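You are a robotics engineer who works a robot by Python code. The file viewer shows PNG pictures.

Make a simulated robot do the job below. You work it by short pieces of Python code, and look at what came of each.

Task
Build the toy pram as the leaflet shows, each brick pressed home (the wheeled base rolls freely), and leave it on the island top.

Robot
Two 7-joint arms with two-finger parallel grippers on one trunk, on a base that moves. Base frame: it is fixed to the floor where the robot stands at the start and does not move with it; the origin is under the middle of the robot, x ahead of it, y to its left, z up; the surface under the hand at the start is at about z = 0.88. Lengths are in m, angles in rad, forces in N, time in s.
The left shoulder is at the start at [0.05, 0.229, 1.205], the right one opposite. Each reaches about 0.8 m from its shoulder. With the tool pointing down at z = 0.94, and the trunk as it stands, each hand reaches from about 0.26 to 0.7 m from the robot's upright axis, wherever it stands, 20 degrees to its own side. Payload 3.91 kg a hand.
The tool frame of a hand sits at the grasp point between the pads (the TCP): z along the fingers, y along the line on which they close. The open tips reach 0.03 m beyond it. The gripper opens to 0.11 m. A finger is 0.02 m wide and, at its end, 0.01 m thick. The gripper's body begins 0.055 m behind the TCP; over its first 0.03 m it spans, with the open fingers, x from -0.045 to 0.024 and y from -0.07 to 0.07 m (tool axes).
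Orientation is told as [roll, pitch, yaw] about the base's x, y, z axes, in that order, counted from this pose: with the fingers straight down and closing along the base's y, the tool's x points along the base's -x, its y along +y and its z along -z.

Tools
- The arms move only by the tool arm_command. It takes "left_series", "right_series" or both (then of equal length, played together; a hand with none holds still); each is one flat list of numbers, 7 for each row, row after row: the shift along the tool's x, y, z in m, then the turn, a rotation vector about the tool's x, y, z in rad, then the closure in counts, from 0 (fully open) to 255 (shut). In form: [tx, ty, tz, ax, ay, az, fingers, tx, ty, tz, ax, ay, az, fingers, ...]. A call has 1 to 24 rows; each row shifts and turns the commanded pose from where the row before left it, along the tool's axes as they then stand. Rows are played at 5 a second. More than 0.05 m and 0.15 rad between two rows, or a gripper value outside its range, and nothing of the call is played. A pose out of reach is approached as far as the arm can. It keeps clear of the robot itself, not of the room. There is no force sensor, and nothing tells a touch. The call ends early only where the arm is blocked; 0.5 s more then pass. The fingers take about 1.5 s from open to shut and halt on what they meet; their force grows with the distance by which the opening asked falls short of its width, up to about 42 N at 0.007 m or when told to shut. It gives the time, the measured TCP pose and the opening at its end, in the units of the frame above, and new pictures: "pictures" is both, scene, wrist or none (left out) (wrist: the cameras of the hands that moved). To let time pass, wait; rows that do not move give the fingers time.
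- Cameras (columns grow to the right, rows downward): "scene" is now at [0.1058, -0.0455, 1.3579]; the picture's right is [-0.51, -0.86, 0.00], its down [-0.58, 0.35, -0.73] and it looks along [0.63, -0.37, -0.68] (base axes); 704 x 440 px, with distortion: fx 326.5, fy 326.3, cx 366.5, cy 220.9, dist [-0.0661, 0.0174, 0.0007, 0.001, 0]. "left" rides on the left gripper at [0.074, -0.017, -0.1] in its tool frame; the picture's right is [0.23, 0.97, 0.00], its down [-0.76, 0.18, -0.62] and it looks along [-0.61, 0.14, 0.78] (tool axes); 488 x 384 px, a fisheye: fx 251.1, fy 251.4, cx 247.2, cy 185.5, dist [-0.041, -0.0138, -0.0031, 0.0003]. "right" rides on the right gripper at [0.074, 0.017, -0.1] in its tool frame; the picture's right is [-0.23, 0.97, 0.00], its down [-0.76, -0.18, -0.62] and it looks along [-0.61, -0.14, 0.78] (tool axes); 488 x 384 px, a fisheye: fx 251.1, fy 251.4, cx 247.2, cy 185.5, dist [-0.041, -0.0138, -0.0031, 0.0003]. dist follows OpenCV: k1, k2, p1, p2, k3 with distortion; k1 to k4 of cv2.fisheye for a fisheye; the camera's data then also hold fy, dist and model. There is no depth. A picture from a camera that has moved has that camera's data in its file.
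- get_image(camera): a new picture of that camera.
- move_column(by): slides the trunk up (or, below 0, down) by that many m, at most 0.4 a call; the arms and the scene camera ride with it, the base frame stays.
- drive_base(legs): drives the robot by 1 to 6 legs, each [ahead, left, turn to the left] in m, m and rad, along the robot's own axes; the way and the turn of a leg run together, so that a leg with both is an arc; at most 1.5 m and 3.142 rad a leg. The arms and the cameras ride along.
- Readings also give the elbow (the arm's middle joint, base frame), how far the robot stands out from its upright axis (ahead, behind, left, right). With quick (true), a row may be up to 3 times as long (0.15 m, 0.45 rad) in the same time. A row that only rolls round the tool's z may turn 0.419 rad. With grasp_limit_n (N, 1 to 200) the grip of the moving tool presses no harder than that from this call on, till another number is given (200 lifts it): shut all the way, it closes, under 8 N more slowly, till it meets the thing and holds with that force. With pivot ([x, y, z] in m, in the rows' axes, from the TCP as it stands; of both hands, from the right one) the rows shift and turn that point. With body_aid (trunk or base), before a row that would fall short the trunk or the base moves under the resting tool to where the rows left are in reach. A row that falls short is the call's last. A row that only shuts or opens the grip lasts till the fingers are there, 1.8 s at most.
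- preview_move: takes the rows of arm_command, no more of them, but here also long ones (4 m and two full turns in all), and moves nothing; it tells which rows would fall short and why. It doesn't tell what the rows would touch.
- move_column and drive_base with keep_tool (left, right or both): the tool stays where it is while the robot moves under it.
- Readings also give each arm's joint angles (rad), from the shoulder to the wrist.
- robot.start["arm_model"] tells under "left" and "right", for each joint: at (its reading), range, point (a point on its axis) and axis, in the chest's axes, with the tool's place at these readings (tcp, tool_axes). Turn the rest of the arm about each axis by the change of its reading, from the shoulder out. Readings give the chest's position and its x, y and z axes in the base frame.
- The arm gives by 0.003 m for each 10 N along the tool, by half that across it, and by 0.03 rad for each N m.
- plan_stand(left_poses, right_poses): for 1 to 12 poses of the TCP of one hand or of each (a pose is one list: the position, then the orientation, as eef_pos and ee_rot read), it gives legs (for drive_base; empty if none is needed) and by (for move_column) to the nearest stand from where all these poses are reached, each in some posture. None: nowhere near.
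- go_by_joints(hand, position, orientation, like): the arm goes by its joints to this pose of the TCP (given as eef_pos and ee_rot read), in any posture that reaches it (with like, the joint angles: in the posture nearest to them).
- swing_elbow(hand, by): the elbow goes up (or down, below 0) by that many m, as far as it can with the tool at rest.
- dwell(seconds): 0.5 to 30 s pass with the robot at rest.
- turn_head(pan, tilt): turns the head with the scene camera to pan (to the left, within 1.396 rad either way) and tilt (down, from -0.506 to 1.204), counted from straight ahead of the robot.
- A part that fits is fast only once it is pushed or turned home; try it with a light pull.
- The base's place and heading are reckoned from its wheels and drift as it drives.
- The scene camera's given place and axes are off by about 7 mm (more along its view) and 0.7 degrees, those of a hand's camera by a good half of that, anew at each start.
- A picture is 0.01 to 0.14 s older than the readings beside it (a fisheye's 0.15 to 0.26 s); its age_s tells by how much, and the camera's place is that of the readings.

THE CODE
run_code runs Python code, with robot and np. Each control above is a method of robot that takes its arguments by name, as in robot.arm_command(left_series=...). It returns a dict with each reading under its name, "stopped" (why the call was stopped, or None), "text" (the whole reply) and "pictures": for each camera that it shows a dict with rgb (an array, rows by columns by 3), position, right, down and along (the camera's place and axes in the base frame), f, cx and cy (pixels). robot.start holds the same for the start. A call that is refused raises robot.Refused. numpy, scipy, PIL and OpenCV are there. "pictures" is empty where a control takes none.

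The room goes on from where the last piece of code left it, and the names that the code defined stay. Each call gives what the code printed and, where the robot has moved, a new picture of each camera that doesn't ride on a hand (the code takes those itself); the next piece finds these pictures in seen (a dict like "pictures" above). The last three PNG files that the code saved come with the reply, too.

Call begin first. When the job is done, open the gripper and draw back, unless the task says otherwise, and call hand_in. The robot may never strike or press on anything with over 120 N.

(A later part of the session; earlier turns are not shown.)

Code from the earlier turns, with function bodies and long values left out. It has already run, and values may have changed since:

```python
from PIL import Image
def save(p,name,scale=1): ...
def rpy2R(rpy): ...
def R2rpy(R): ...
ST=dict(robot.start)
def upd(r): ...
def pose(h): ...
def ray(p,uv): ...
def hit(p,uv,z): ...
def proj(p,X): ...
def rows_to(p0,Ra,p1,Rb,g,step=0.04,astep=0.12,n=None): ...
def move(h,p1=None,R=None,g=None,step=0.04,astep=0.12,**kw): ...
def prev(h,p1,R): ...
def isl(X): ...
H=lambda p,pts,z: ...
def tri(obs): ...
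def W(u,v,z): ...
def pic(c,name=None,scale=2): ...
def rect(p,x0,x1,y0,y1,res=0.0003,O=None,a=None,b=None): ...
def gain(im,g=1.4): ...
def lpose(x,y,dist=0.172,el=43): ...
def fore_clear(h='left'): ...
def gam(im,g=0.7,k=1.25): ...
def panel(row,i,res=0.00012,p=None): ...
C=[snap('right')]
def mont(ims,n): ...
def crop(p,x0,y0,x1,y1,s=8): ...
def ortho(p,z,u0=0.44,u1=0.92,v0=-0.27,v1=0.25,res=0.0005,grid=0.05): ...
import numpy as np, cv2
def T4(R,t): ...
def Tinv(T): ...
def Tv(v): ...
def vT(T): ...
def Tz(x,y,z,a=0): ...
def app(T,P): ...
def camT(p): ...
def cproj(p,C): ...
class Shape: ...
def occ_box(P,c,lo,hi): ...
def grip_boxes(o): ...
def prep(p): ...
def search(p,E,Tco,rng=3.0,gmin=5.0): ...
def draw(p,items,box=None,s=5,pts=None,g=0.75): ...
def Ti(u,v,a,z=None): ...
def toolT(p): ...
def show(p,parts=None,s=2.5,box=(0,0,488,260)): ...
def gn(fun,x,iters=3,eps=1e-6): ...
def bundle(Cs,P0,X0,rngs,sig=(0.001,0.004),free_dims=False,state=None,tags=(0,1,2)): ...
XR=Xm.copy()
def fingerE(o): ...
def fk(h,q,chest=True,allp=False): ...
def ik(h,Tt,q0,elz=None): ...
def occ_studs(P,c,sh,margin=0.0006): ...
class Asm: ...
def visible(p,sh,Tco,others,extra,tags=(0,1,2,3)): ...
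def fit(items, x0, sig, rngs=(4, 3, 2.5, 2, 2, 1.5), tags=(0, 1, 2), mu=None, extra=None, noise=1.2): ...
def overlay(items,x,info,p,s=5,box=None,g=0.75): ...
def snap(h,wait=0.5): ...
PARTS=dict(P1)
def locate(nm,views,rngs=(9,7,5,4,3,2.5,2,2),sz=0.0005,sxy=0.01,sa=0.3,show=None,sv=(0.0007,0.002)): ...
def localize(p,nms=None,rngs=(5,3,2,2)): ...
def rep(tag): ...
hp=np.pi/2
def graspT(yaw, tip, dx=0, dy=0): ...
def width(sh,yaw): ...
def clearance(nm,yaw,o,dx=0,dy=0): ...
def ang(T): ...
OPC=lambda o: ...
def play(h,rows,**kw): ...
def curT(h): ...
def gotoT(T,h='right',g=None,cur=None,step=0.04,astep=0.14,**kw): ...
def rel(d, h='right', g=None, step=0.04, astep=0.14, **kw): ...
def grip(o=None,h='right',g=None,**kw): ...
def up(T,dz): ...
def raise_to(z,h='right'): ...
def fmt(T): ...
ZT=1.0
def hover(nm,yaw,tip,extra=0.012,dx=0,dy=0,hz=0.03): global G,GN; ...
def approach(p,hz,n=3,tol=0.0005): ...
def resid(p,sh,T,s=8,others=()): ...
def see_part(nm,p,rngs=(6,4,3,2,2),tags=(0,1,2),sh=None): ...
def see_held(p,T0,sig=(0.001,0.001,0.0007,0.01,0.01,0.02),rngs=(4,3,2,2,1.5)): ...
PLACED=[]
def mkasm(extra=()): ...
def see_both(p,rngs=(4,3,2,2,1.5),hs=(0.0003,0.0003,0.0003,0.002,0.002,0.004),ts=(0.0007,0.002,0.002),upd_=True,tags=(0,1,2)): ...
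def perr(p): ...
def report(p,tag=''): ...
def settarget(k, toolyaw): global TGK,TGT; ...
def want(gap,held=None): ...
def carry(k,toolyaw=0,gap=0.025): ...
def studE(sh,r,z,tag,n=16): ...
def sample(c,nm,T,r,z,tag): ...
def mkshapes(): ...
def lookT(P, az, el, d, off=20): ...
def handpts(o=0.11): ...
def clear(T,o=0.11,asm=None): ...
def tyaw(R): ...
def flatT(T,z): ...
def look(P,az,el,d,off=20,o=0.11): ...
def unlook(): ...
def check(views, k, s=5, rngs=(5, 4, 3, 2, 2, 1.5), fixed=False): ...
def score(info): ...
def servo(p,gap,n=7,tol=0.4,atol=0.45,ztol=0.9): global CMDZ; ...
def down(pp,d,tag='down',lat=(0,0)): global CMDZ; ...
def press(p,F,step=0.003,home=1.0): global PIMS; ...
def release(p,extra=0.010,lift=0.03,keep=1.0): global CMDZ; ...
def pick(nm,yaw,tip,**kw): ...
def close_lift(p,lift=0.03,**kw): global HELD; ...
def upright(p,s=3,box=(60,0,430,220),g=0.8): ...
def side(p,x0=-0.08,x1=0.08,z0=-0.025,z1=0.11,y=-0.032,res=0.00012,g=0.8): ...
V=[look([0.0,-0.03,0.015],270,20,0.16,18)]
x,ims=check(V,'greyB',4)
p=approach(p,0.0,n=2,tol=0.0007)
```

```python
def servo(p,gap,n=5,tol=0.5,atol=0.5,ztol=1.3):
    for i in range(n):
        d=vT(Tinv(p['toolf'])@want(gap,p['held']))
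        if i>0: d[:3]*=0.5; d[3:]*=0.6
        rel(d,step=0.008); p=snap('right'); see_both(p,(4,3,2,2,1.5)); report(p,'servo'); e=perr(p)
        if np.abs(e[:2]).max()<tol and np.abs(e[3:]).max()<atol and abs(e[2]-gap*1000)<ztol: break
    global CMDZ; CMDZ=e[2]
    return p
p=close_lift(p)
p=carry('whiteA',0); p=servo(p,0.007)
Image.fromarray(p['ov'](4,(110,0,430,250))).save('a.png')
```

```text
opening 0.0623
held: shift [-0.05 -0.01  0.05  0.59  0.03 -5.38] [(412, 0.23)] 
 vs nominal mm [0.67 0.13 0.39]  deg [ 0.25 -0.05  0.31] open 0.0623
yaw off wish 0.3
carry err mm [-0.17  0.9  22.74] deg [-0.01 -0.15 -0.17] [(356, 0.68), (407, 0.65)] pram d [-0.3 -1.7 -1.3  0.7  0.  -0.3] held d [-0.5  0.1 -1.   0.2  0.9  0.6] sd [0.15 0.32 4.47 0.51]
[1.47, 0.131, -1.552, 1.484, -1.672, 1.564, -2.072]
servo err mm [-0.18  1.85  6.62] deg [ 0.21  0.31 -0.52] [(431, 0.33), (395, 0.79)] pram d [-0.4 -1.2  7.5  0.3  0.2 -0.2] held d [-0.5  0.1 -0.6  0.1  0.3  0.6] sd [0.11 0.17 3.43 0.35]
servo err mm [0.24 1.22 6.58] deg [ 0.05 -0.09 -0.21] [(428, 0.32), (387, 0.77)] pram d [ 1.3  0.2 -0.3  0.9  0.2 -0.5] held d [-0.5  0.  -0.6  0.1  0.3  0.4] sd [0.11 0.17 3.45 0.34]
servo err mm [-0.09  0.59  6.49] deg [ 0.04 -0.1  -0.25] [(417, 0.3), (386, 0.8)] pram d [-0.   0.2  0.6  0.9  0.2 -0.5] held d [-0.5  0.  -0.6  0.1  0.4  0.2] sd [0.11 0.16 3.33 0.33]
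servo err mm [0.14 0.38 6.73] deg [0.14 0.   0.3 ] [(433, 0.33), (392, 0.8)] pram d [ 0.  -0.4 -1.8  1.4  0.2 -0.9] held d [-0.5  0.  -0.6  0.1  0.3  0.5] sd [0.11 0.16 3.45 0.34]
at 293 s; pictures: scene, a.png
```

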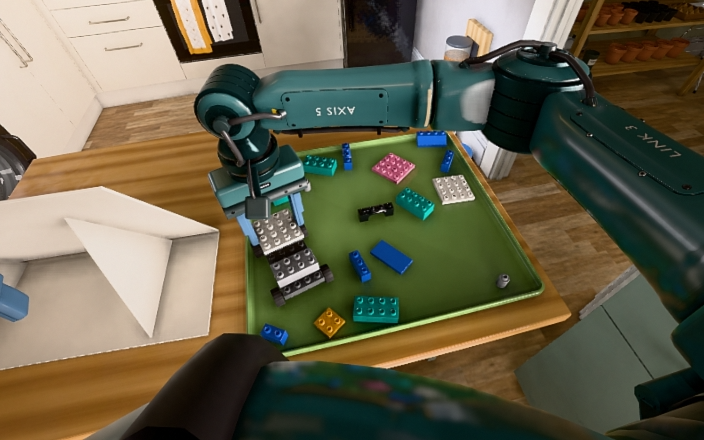

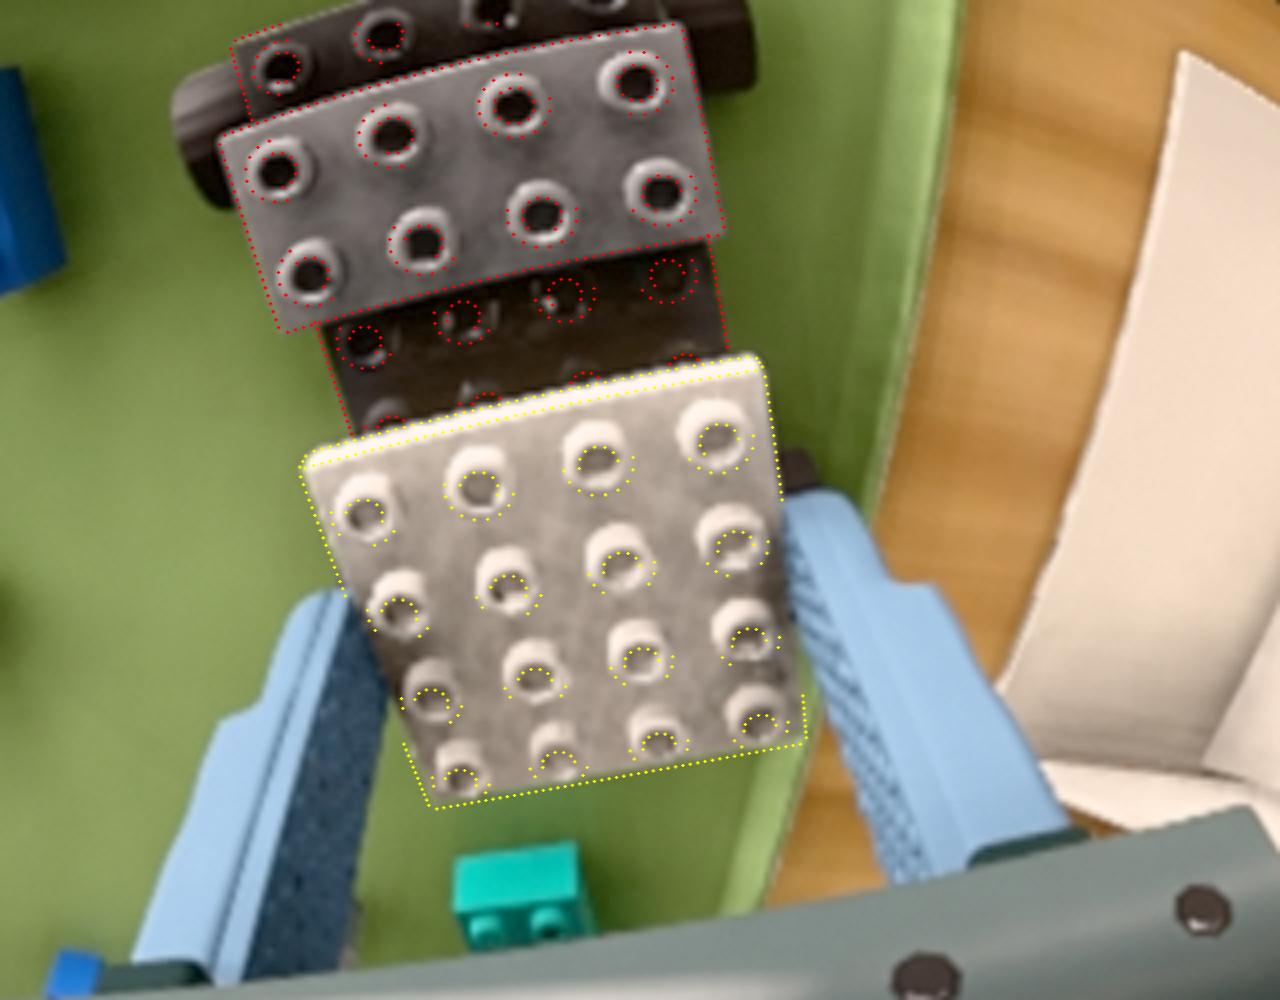

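```python
T,x,info=see_held(p,HELD['T'],sig=(0.003,0.002,0.003,0.03,0.03,0.02),rngs=(4,3,3,2,2,2,1.5,1.5)); print((x*1000).round(2),info['q'],info['sd']*1000, fmt(T@G), ST['right_opening'])
Image.fromarray(p['ov'](7)).save('a.png')
q=snap('right',2.0); T2,x,info=see_held(q,T,sig=(0.003,0.002,0.003,0.03,0.03,0.02),rngs=(3,2,2,2,1.5,1.5)); print((x*1000).round(2),info['q'],fmt(T2@G))
```

```text
[-0.07  0.07 -2.25  4.   11.94 -0.76] [(399, 0.45)] [ 0.2044  0.1179  0.3508 10.6908  6.6119  4.5217] mm [0.36 0.06 2.64]  deg [0.02 0.63 0.35] 0.0623
[-0.04  0.02 -0.04  1.1  -1.53  1.76] [(401, 0.41)] mm [0.44 0.05 2.68]  deg [-0.05  0.55  0.25]
at 295 s; pictures: scene, a.png
```

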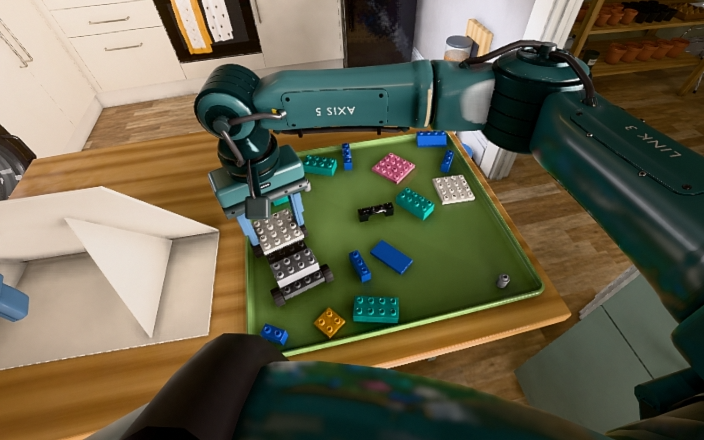

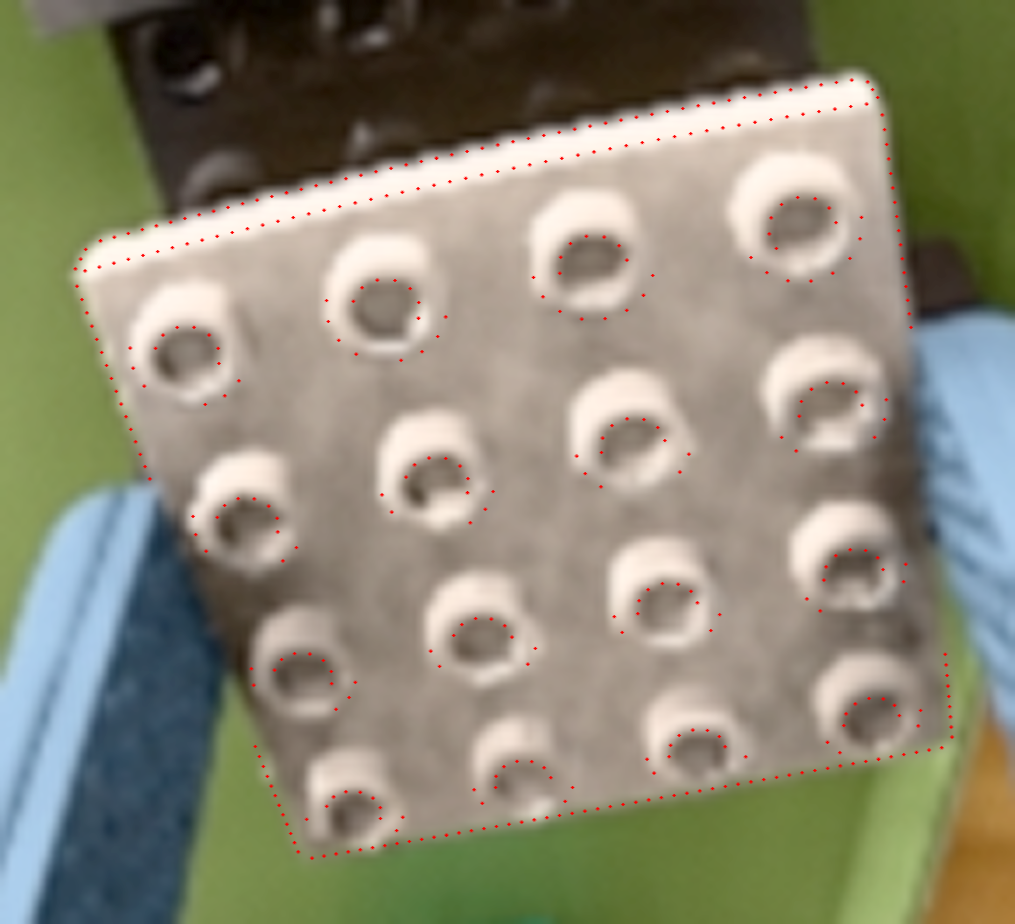

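```python
HELD['T']=T2; p=q; see_both(p); report(p)
p=servo(p,0.0065); 
p=press(p,50)
Image.fromarray(p['ov'](4,(110,0,430,250))).save('a.png')
```

```text
err mm [0.48 0.37 4.96] deg [0.42 0.58 0.32] [(424, 0.35), (401, 0.42)] pram d [-0.1  0.   0.   1.4  0.2 -0.9] held d [-0.   0.  -0.  -0.  -0.   0.1] sd [0.11 0.17 3.51 0.35]
servo err mm [-0.43 -0.22  6.34] deg [ 0.13  0.08 -0.17] [(426, 0.37), (403, 0.39)] pram d [ 0.  -0.2 -1.3  1.5  0.2 -0.9] held d [-0.  -0.   0.  -0.  -0.1 -0.2] sd [0.12 0.17 3.44 0.35]
down cmd 2.5 F~4 z 972.1 err [-0.33 -0.05  3.84] [ 0.06  0.02 -0.16] [(420, 0.33), (404, 0.39)] held [ 0.7  0.1 33.7] tilt 0.5
down cmd -0.5 F~13 z 972.0 err [-0.32  0.03  3.31] [ 0.    0.01 -0.12] [(416, 0.27), (404, 0.42)] held [ 0.7  0.  33.7] tilt 0.5
down cmd -3.5 F~21 z 971.8 err [-0.3  -0.02  2.74] [-0.04  0.   -0.19] [(411, 0.24), (404, 0.38)] held [ 0.7  0.  33.7] tilt 0.5
down cmd -6.5 F~30 z 970.8 err [-0.28 -0.    2.59] [-0.07 -0.02 -0.15] [(408, 0.25), (404, 0.39)] held [ 0.7  0.  33.7] tilt 0.5
down cmd -9.5 F~38 z 971.0 err [-0.19  0.02  2.04] [-0.12 -0.05 -0.18] [(396, 0.25), (403, 0.38)] held [ 0.7  0.  33.7] tilt 0.5
down cmd -12.5 F~41 z 969.6 err [-0.18 -0.06 -0.14] [-0.17 -0.07 -0.19] [(401, 0.33), (403, 0.38)] held [ 0.7  0.  33.6] tilt 0.6
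down cmd -15.0 F~50 z 968.6 err [-0.14 -0.1   0.05] [ 0.02 -0.19 -0.18] [(396, 0.34), (402, 0.33)] held [ 0.7  0.  33.6] tilt 0.8
at 304 s; pictures: scene, a.png
```

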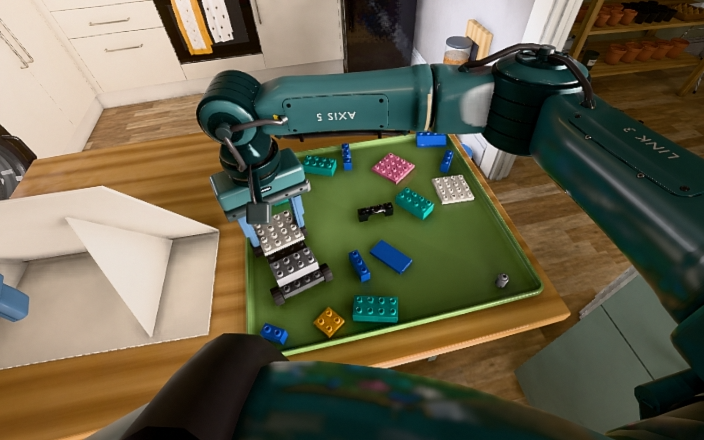

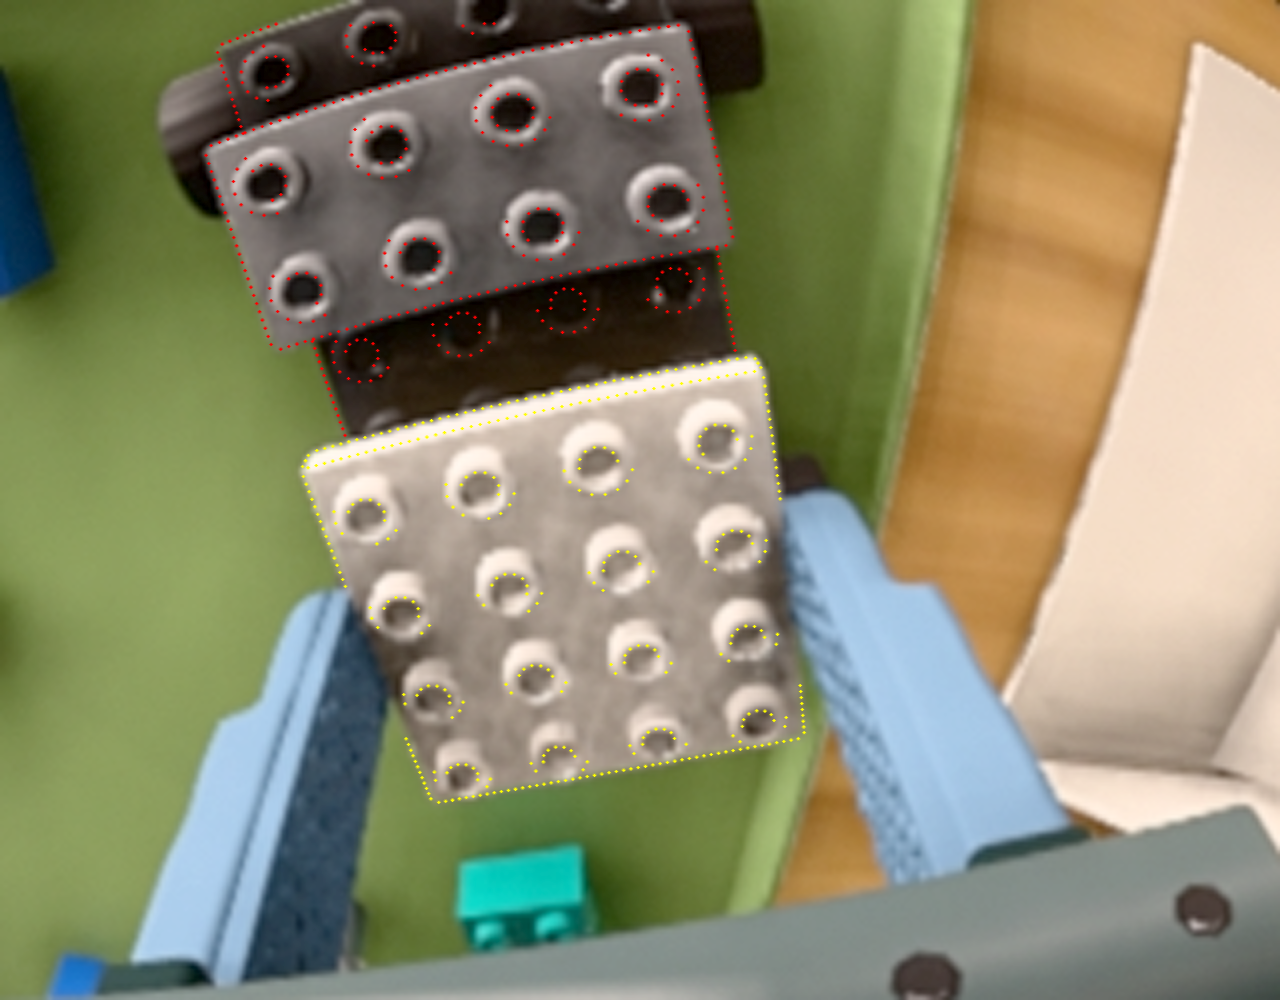

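```python
p=down(p,0.002); release(p); PLACED.append('whiteA'); ASM=mkasm()
for ex_ in (0.008,0.01):
  for dy in (0,0.003,0.005,0.007): print(ex_,dy,clearance('white2',-hp,0.0638+ex_,0,dy),clearance('white2',-hp,0.0638+ex_,-0.001,dy))
p=hover('white2',-hp,0.0007,extra=0.009,dy=0.003,dx=-0.001,hz=0.035)
Image.fromarray(p['ov'](3,(0,0,488,260))).save('a.png')
```

```text
down cmd -17.0 F~55 z 968.0 err [-0.13 -0.06 -0.39] [-0.04 -0.06 -0.18] [(393, 0.3), (401, 0.33)] held [ 0.7  0.  33.5] tilt 0.9
0.008 0 (np.float64(2.1), 'b13b') (np.float64(3.1), 'b13b')
0.008 0.003 (np.float64(2.1), 'b13b') (np.float64(3.1), 'b13b')
0.008 0.005 (np.float64(2.8), 'b13b') (np.float64(3.7), 'b13b')
0.008 0.007 (np.float64(3.9), 'b13b') (np.float64(4.7), 'b13b')
0.01 0 (np.float64(1.2), 'b13b') (np.float64(2.1), 'b13b')
0.01 0.003 (np.float64(1.1), 'b13b') (np.float64(2.1), 'b13b')
0.01 0.005 (np.float64(2.0), 'b13b') (np.float64(2.8), 'b13b')
0.01 0.007 (np.float64(3.0), 'b13b') (np.float64(3.9), 'b13b')
part shift [ 0.2204  0.2227 -0.5847 -0.7779 -0.0066 -0.2627] [(460, 0.17)] open 0.0725 to grasp mm [-0.13  0.28 33.77]  deg [ 0.04 -0.23 -0.07] q [1.374, 0.874, -1.513, 1.524, -1.691, 1.466, -0.867]
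at 314 s; pictures: scene, a.png
```

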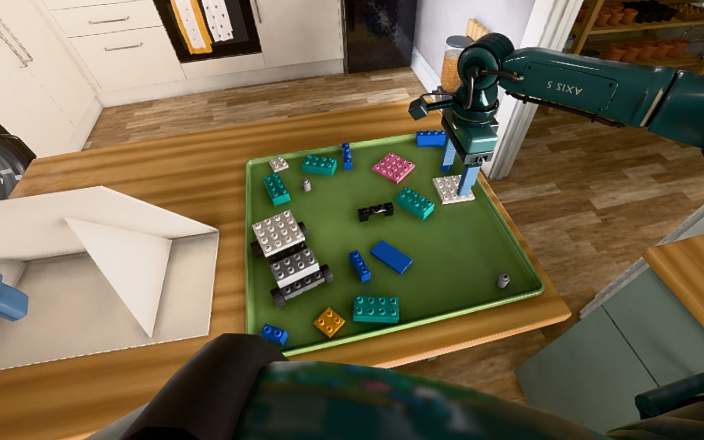

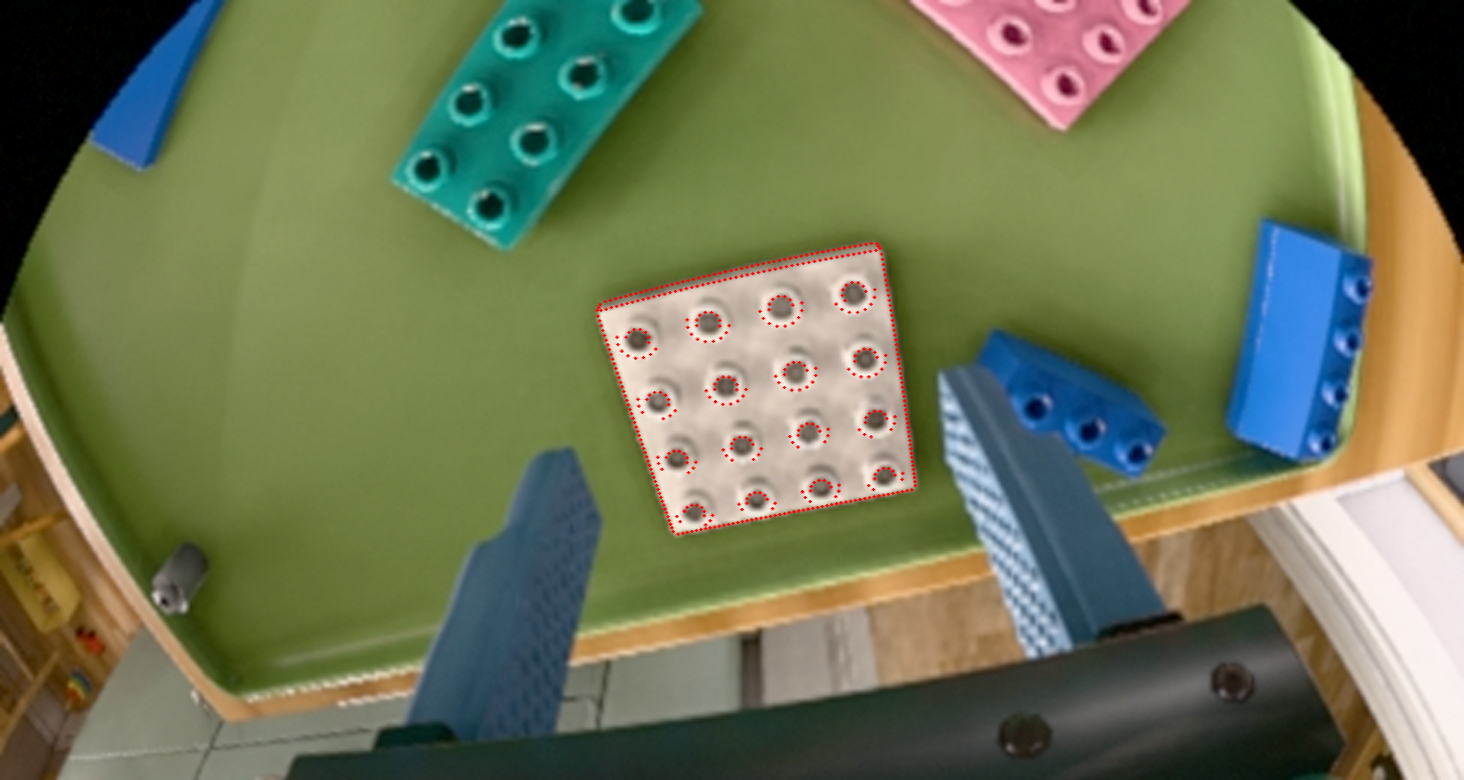

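```python
c=C[1]; Ttc=XR
for uv in ([1010,82],[1070,73],[1140,152],[1180,157],[1340,375],[298,227],[245,240],[200,335],[163,352]):
    d=ray(dict(c,right=XR[:3,0],down=XR[:3,1],along=XR[:3,2]),[90+(uv[0]+.5)/4-.5,100+(uv[1]+.5)/4-.5])[0]; t=(0.01-XR[0,3])/d[0]; print(uv,(XR[:3,3]+d*t)*1000)
p2=dict(p); p2['tool']=p['toolf']; x,info=see_part('b13b',p2); print(x*1000,info['q'],clearance('white2',-hp,0.0725,-0.001,0.003))
```

```text
[1010, 82] [10.     55.3905 30.3325]
[1070, 73] [10.     65.3576 30.5011]
[1140, 152] [10.     65.6126  5.7084]
[1180, 157] [10.     70.513   3.0875]
[1340, 375] [ 10.      69.587  -39.6339]
[298, 227] [ 10.     -55.1533  30.0026]
[245, 240] [ 10.     -65.277   30.3021]
[200, 335] [ 10.     -64.3199   5.403 ]
[163, 352] [ 10.     -70.2306   3.2335]
[-0.0794  0.4838  5.1593 -0.1198 -0.0701 -0.0794] [(124, 0.17)] (np.float64(2.7), 'b13b')
at 314 s; pictures: none, as the robot has not moved
```

```python
p=approach(p,0.024,n=3,tol=0.0007); p=approach(p,0.0,n=2,tol=0.0007)
p=close_lift(p)
def refit_held(p=None,wait=0.5):
    p=p or snap('right',wait)
    T,x,info=see_held(p,HELD['T'],sig=(0.002,0.001,0.003,0.02,0.01,0.01),rngs=(5,4,3,2,2,2,1.5,1.5)); HELD['T']=T
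    print('refit held',(x*1000).round(2),info['q'],fmt(T@HELD['G']),ST['right_opening']); return p
p=refit_held(wait=1.5); p=refit_held(wait=1.5)
def carry(k,toolyaw=0,gap=0.025):
    settarget(k,toolyaw); raise_to(ZT); T=want(gap); T[2,3]=max(ZT,T[2,3],curT('right')[2,3])
    r=gotoT(T,step=0.03,astep=0.12)
    if r.get('bad'): return
    gotoT(want(gap),step=0.02); p=snap('right'); refit_held(p); see_both(p,(7,5,4,3,2,2)); report(p,'carry'); print(ST['right_joint angles']); return p
p=carry('whiteB',np.pi); 
Image.fromarray(p['ov'](4,(110,0,430,250))).save('a.png')
```

```text
left mm [-0.55 -0.01  0.47]  deg [ 0.12 -0.15 -0.04] [(457, 0.18)]
 left mm [0.56 0.51 0.47]  deg [-0.03  0.08  0.22] [(454, 0.16)]
opening 0.0627
held: shift [-0.98 -0.22  0.14 -1.58 -0.41 -1.32] [(392, 0.25)] 
 vs nominal mm [ 0.39 -1.    0.35]  deg [-0.05 -0.01  0.08] open 0.0627
refit held [-0.   -0.06 -0.05 -5.02 -0.8   0.08] [(395, 0.23)] mm [ 0.48 -1.03  0.41]  deg [-0.1  -0.3   0.07] 0.0627
refit held [-0.   -0.02 -0.01 -1.02 -0.5   0.16] [(397, 0.23)] mm [ 0.49 -1.04  0.42]  deg [-0.12 -0.36  0.06] 0.0627
yaw off wish 0.1
refit held [0.37 0.19 0.23 1.54 1.47 1.51] [(401, 0.25)] mm [ 0.63 -0.64  0.19]  deg [-0.04 -0.27 -0.02] 0.0627
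carry err mm [-1.53  0.84 23.15] deg [-0.04 -0.15  0.45] [(438, 0.26), (401, 0.26)] pram d [ 0.8  1.3 -5.   2.2 -0.3 -1.1] held d [ 0. -0.  0.  0.  0.  0.] sd [0.14 0.15 2.99 0.29]
[1.436, 0.222, -1.522, 1.773, -1.703, 1.613, 1.253]
at 327 s; pictures: scene, a.png
```

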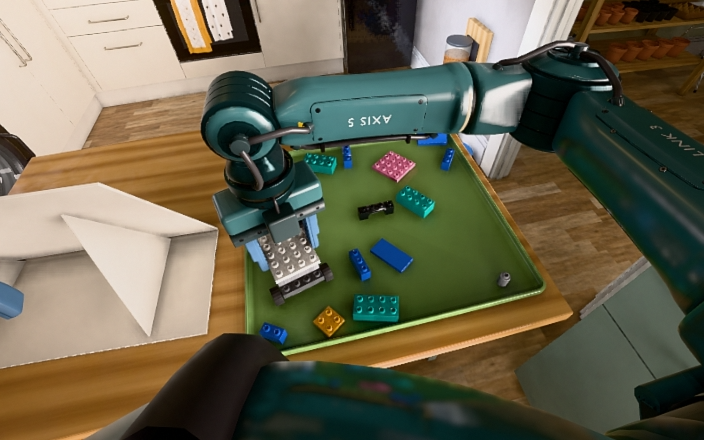

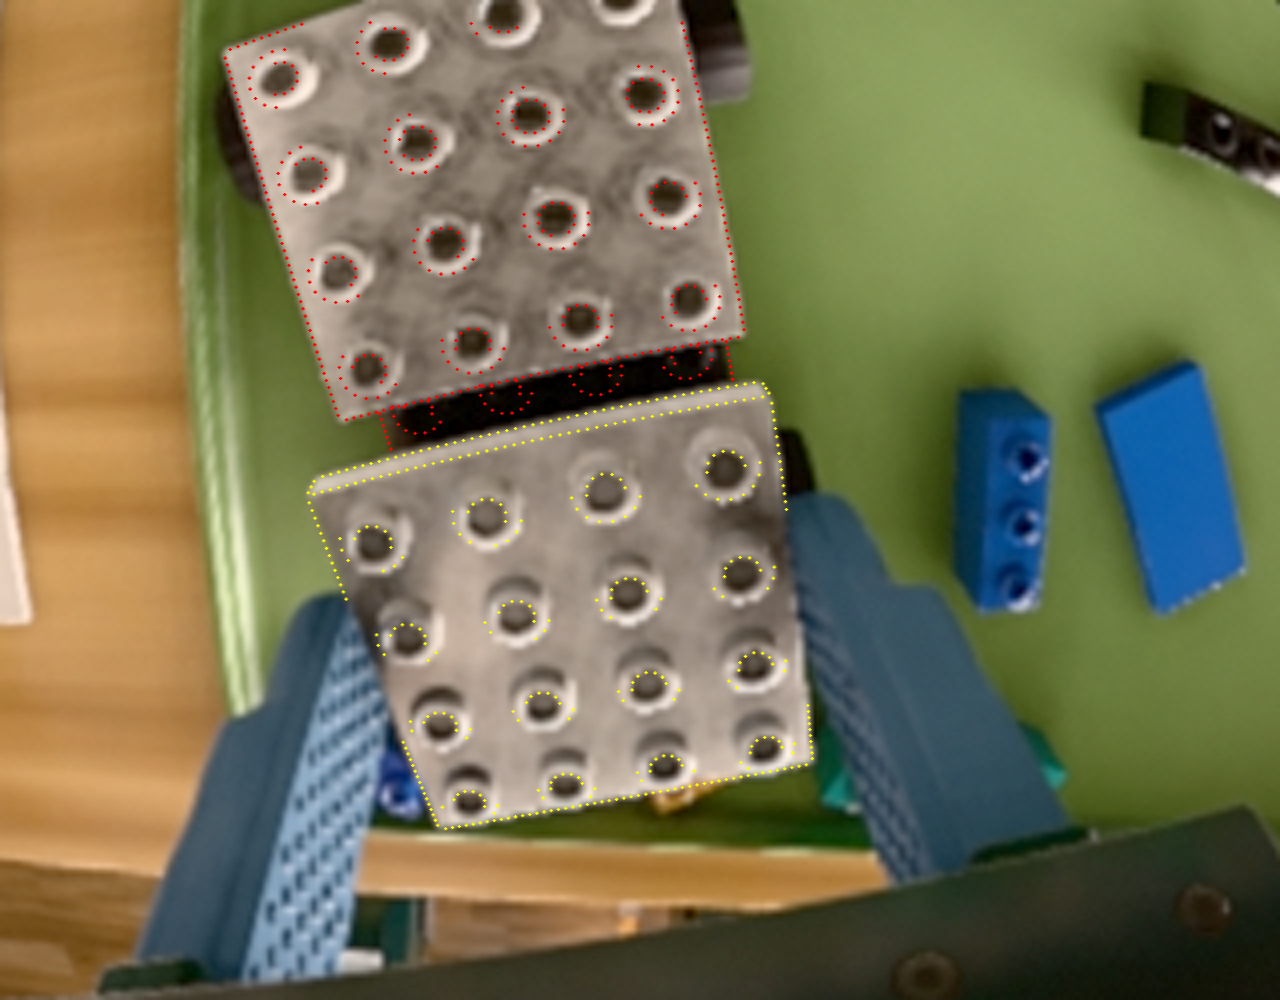

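```python
def want(gap,held=None,off=(0,0)): return PARTS['base'][1]@Tz(off[0]/1000,off[1]/1000,0)@TGT@Tz(0,0,gap)@Tinv(HELD['T'] if held is None else held)
def servo(p,gap,n=5,tol=0.5,atol=0.5,ztol=1.3,off=(0,0),g0=1.0):
    for i in range(n):
        d=vT(Tinv(p['toolf'])@want(gap,p['held'],off))
        if i>0: d[:3]*=0.5; d[3:]*=0.6
        else: d[:2]*=g0; d[3:]*=g0
        rel(d,step=0.008); p=snap('right'); see_both(p,(4,3,2,2,1.5)); report(p,'servo'); e=perr(p)
        if np.abs(e[:2]-off).max()<tol and np.abs(e[3:]).max()<atol and abs(e[2]-gap*1000)<ztol: break
    global CMDZ; CMDZ=e[2]
    return p
p=servo(p,0.009,off=(-0.8,0)); p=servo(p,0.005,off=(-0.5,0),n=3,g0=0.6)
```

```text
servo err mm [-2.2   0.52  9.15] deg [-0.05 -0.15 -0.46] [(242, 0.56), (393, 0.22)] pram d [ 0.2 -0.3  6.9  1.9 -0.2 -1. ] held d [-0.  -0.  -0.   0.2  0.1 -0.1] sd [0.23 0.17 4.59 0.38]
servo err mm [-2.2   0.6   9.31] deg [-0.05 -0.16 -0.53] [(234, 0.51), (397, 0.23)] pram d [ 0.  -0.   1.4  1.9 -0.2 -1. ] held d [-0.  -0.  -0.   0.2  0.1  0. ] sd [0.23 0.18 4.67 0.37]
servo err mm [ 0.49 -0.14  8.58] deg [0.19 0.24 0.3 ] [(357, 0.34), (395, 0.23)] pram d [-0.8 -0.6 -6.6  1.3 -0.2 -0.7] held d [-0.  -0.1 -0.   0.2  0.  -0.5] sd [0.14 0.15 3.53 0.29]
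servo err mm [-0.03  0.08  9.62] deg [-0.11 -0.1   0.37] [(414, 0.24), (395, 0.24)] pram d [-0.4  0.2  0.9  1.3 -0.1 -0.7] held d [-0.  -0.   0.   0.1  0.1 -0.2] sd [0.12 0.14 3.02 0.26]
servo err mm [-0.65 -0.6   8.27] deg [-0.   -0.29 -0.1 ] [(414, 0.27), (397, 0.24)] pram d [ 1.  -0.8 -1.6  0.9 -0.1 -0.6] held d [-0.  -0.  -0.   0.1  0.1 -0. ] sd [0.12 0.14 3.02 0.26]
servo err mm [-0.75  0.62  7.92] deg [ 0.3   0.29 -0.04] [(294, 0.68), (402, 0.25)] pram d [-0.7  1.3 -0.7 -1.2  0.1  0.5] held d [-0.  -0.1 -0.   0.1  0.  -0.4] sd [0.17 0.19 4.97 0.43]
servo err mm [ 0.47 -0.09  4.56] deg [ 0.05 -0.08  0.08] [(357, 0.32), (347, 0.22)] pram d [-1.  -0.3 -0.5  1.9 -0.2 -1. ] held d [-0.  -0.  -0.   0.1  0.1 -0.1] sd [0.13 0.14 3.43 0.28]
servo err mm [ 0.47 -0.1   4.58] deg [ 0.02 -0.08  0.07] [(358, 0.33), (348, 0.21)] pram d [-0.   0.   0.   1.9 -0.3 -1. ] held d [-0.  -0.1 -0.   0.1  0.1 -0.2] sd [0.13 0.14 3.45 0.29]
at 335 s; pictures: scene
```

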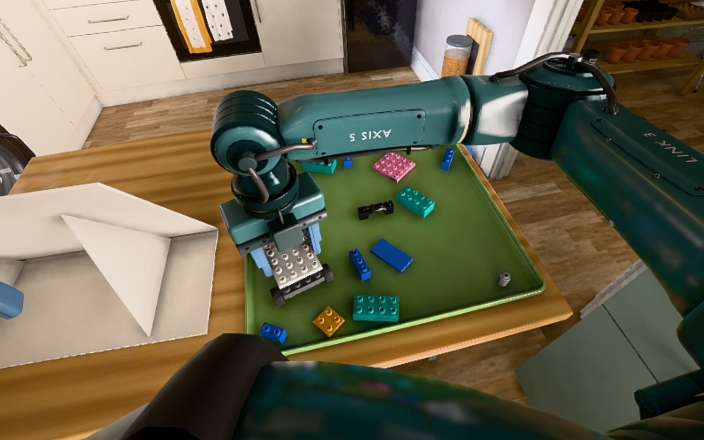

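```python
_see_both=see_both
def see_multi(p,rngs=(4,3,2,2,1.5),starts=((0,0,0),(1.8,0,0),(-1.8,0,0),(0,1.5,0),(0,-1.5,0)),**kw):
    B=PARTS['base'][1].copy(); best=None
    for s in starts:
        PARTS['base'][1]=B@Tz(s[0]/1000,s[1]/1000,0); q=dict(p); _see_both(q,rngs,**kw); sc=score(q['info'])
        if best is None or sc>best[0]*1.01: best=(sc,q,PARTS['base'][1].copy())
    p.update(best[1]); PARTS['base'][1]=best[2]
    # polish from the winner
    _see_both(p,(2,1.5),**kw) if False else None
    p['x'][:3]=vT(Tinv(B)@best[2])[[0,1,5]]
def servo(p,gap,n=5,tol=0.5,atol=0.5,ztol=1.3,off=(0,0),g0=1.0):
    for i in range(n):
        d=vT(Tinv(p['toolf'])@want(gap,p['held'],off))
        if i>0: d[:3]*=0.5; d[3:]*=0.6
        else: d[:2]*=g0; d[3:]*=g0
        rel(d,step=0.008); p=snap('right'); see_multi(p,ts=(0.0015,0.002,0.002)); report(p,'servo'); e=perr(p)
        if np.abs(e[:2]-off).max()<tol and np.abs(e[3:]).max()<atol and abs(e[2]-gap*1000)<ztol: break
    global CMDZ; CMDZ=e[2]
    return p
def carry(k,toolyaw=0,gap=0.025):
    settarget(k,toolyaw); raise_to(ZT); T=want(gap); T[2,3]=max(ZT,T[2,3],curT('right')[2,3])
    r=gotoT(T,step=0.03,astep=0.12)
    if r.get('bad'): return
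    gotoT(want(gap),step=0.02); p=snap('right'); refit_held(p); see_multi(p,(7,5,4,3,2,2),ts=(0.0015,0.002,0.002)); report(p,'carry'); print(ST['right_joint angles']); return p
def report(p,tag=''):
    e=perr(p); print(tag,'err mm',e[:3].round(2),'deg',e[3:].round(2),p['info']['q'],'pram d',(p['x'][:4]*1000).round(1),'held d',(p['x'][6:9]*1000).round(1))
p=press(p,55)
Image.fromarray(p['ov'](4,(110,0,430,250))).save('a.png')
```

```text
down cmd 2.5 F~4 z 970.1 err [ 0.47 -0.04  3.82] [ 0.03 -0.15  0.06] [(358, 0.27), (348, 0.2)] held [-2.6  0.4 30.9] tilt -0.2
down cmd -0.5 F~14 z 968.9 err [ 0.48 -0.04  3.62] [ 0.05 -0.18  0.1 ] [(357, 0.24), (348, 0.21)] held [-2.6  0.4 30.9] tilt -0.2
down cmd -3.5 F~22 z 968.7 err [0.44 0.04 3.11] [ 0.05 -0.55 -0.01] [(358, 0.27), (349, 0.22)] held [-2.6  0.4 31. ] tilt -0.2
down cmd -6.5 F~23 z 965.6 err [0.64 0.07 0.27] [ 0.01 -0.32 -0.02] [(409, 0.33), (345, 0.3)] held [-2.4  0.4 30.9] tilt -0.3
down cmd -9.5 F~33 z 965.9 err [0.75 0.09 0.37] [-0.05 -0.15 -0.05] [(406, 0.32), (345, 0.3)] held [-2.2  0.4 30.8] tilt -0.4
down cmd -12.5 F~43 z 965.8 err [0.88 0.01 0.47] [-0.12 -0.01  0.05] [(354, 0.27), (344, 0.29)] held [-2.2  0.4 30.5] tilt -0.6
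down cmd -15.5 F~54 z 966.9 err [0.92 0.01 0.67] [-0.17  0.12  0.06] [(351, 0.26), (342, 0.3)] held [-2.2  0.4 30.4] tilt -0.7
down cmd -16.5 F~58 z 966.9 err [ 0.92 -0.02  0.76] [-0.23  0.21  0.09] [(355, 0.27), (339, 0.3)] held [-2.2  0.4 30.3] tilt -0.8
at 343 s; pictures: scene, a.png
```

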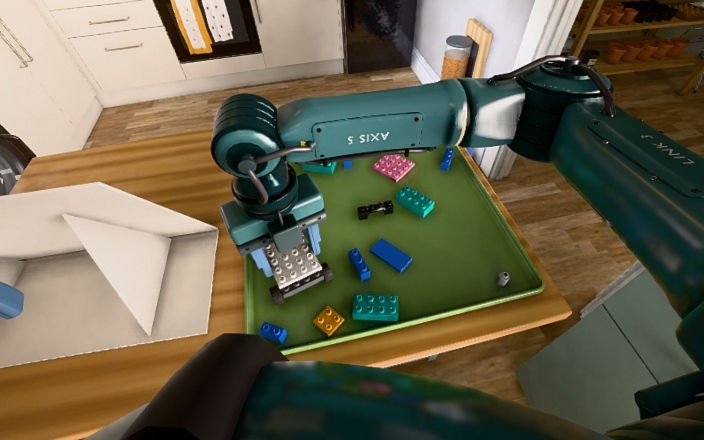

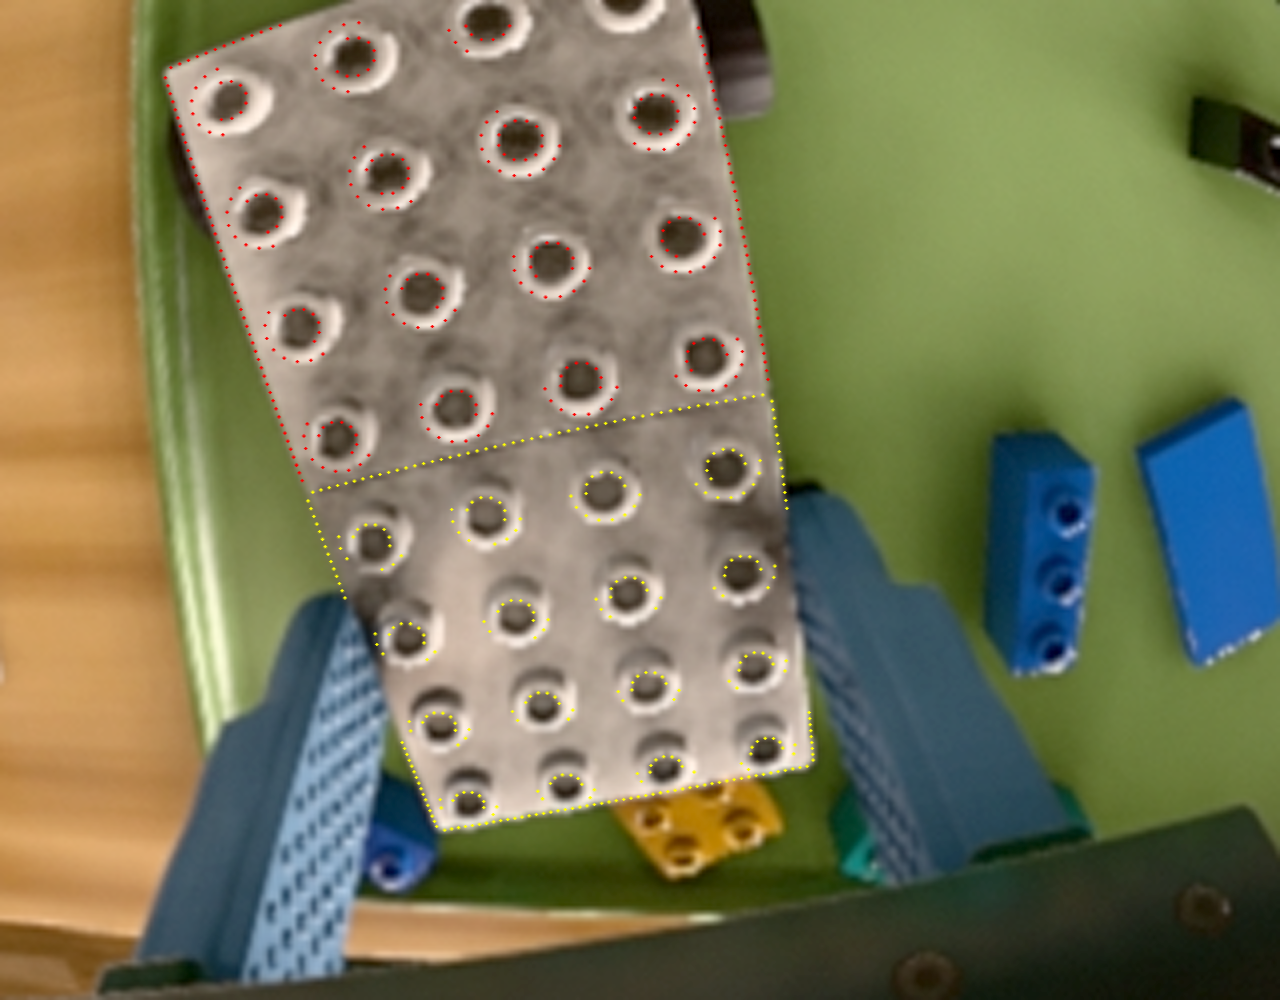

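```python
release(p); PLACED.append('whiteB'); ASM=mkasm()
def fitpram(p,rngs=(6,4,3,2,2,1.5)):
    B=PARTS['base'][1].copy(); best=None
    for s in ((0,0),(2.5,0),(-2.5,0),(5,0),(-5,0)):
        T0=B@Tz(s[0]/1000,s[1]/1000,0)
        its=[(p,ASM,lambda x,T0=T0:Tinv(p['X'])@Tinv(p['tool']@Tv(x[3:]))@T0@Tz(x[0],x[1],0,x[2]))]
        x,info=fit(its,np.zeros(9),[0.005,0.005,0.05]+[0.001]*3+[0.003]*3,rngs); sc=score(info)
        if best is None or sc>best[0]*1.01: best=(sc,its,x,info,T0)
    sc,its,x,info,T0=best; PARTS['base'][1]=T0@Tz(x[0],x[1],0,x[2]); p['Tp']=PARTS['base'][1].copy(); p['toolf']=p['tool']@Tv(x[3:]); p['Tfit']=p['toolf']@p['X']
    p['ov']=lambda s=5,box=None:overlay(its,x,info,p,s,box)
    print('pram',isl(p['Tp'][:3,3])[0],'%.1f'%ang(p['Tp']),'moved',(vT(Tinv(B)@p['Tp'])*1000).round(1)[[0,1,5]],info['q'])
def sidecheck(zc,z1,el=18,d=0.17,xc=0.0,off=16):
    for dd in (0,0.01,0.02,0.03,0.045,0.06,0.08):
        if min(clear(lookT([xc,-0.032,zc],270,el,d+dd,off)))>=12: break
    v=look([xc,-0.032,zc],270,el,d+dd,off); fitpram(v); Image.fromarray(side(v,z1=z1)).save('side.png'); unlook(); return v
v=sidecheck(0.025,0.06)
```

```text
look 270 18 (27, 41, 144) [0.935, 0.646, -1.052, 1.665, -1.208, 1.19, 2.025] elbow z 1.0655
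pram [0.6142 0.153  0.9026] 16.4 moved [-0.3  1.1 -5.9] [(652, 0.35)]
at 357 s; pictures: scene, side.png
```

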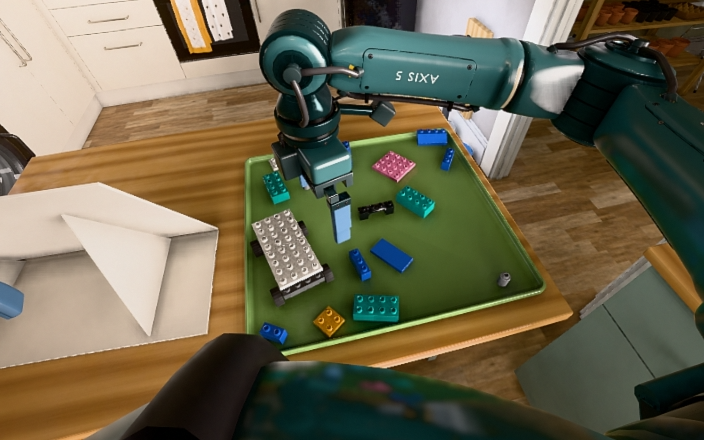

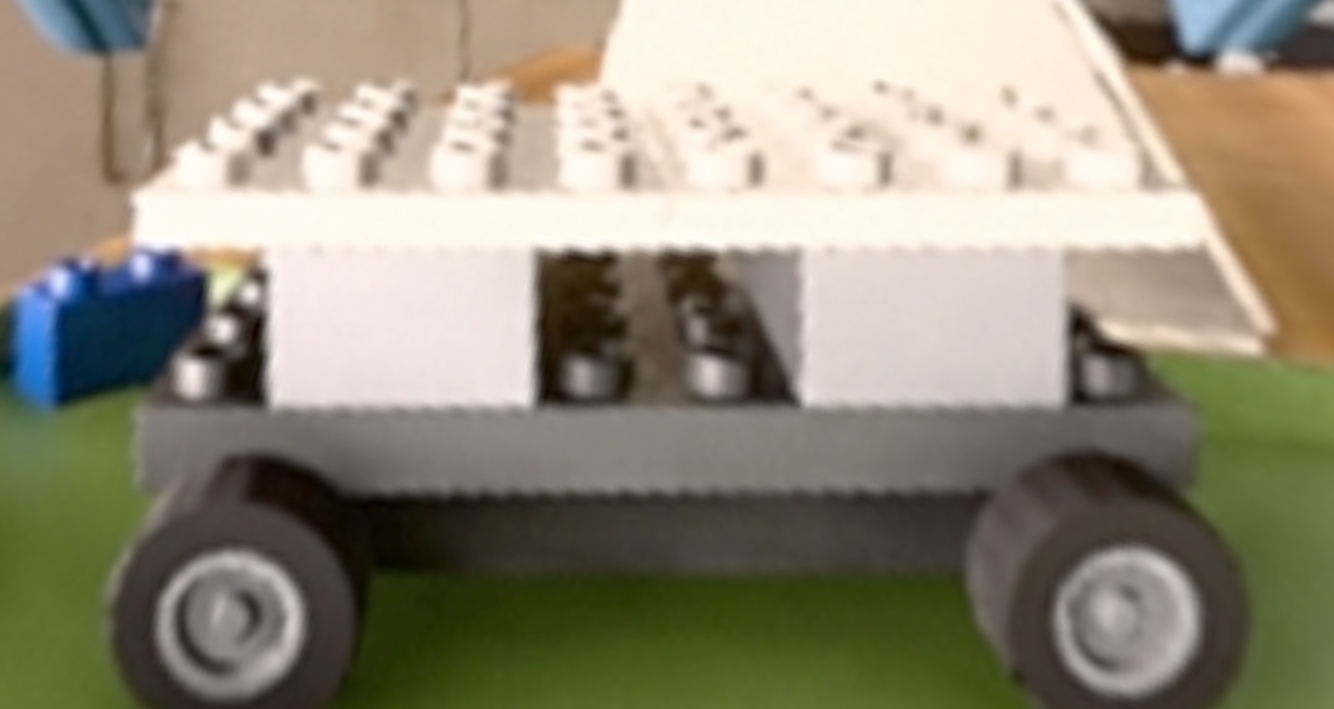

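```python
p=pick('teal2',hp,0.0075); p=approach(p,0.0,n=1); p=close_lift(p)
p=carry('tealL',hp); p=servo(p,0.007)
Image.fromarray(p['ov'](3,(60,0,460,250))).save('a.png')
```

```text
part shift [-0.3769  0.3283  3.1674 -0.0782 -0.2072  0.0199] [(333, 0.22)] open 0.0758 to grasp mm [ 2.93 -0.42 29.13]  deg [ 0.15 -0.33 -0.46] q [1.337, 0.749, -1.466, 1.656, -1.751, 1.534, 1.869]
 left mm [-0.3  -0.31  0.24]  deg [-0.23 -0.1   0.1 ] [(323, 0.22)]
 left mm [0.37 0.74 0.43]  deg [-0.12 -0.02  0.23] [(319, 0.29)]
opening 0.0626
held: shift [-0.46  0.27 -0.08 -2.87 -0.9   1.27] [(273, 0.23)] 
 vs nominal mm [-0.01  0.42  0.51]  deg [-0.07  0.14 -0.07] open 0.0626
yaw off wish 0.1
refit held [  0.19  -0.17  -0.39 -20.02  -0.71  -1.78] [(250, 0.18)] mm [-0.59  0.25  0.91]  deg [-0.03  1.29  0.03] 0.0626
carry err mm [-0.15  1.94 22.92] deg [-1.27 -0.   -0.38] [(738, 0.29), (254, 0.18)] pram d [ 0.9 -2.2  5.2  0.9] held d [ 0. -0. -0.]
[1.424, 0.131, -1.456, 1.616, -1.712, 1.67, 2.765]
servo err mm [-0.44 -0.98  7.72] deg [-0.18 -0.07  0.13] [(691, 0.3), (251, 0.17)] pram d [ 0.7  1.  -2.5  0.1] held d [-0. -0. -0.]
servo err mm [ 0.14 -0.11  8.  ] deg [-0.2  -0.06  0.17] [(679, 0.29), (253, 0.2)] pram d [-1.8  0.1  2.   2.8] held d [-0.1 -0.  -0. ]
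at 372 s; pictures: scene, a.png
```

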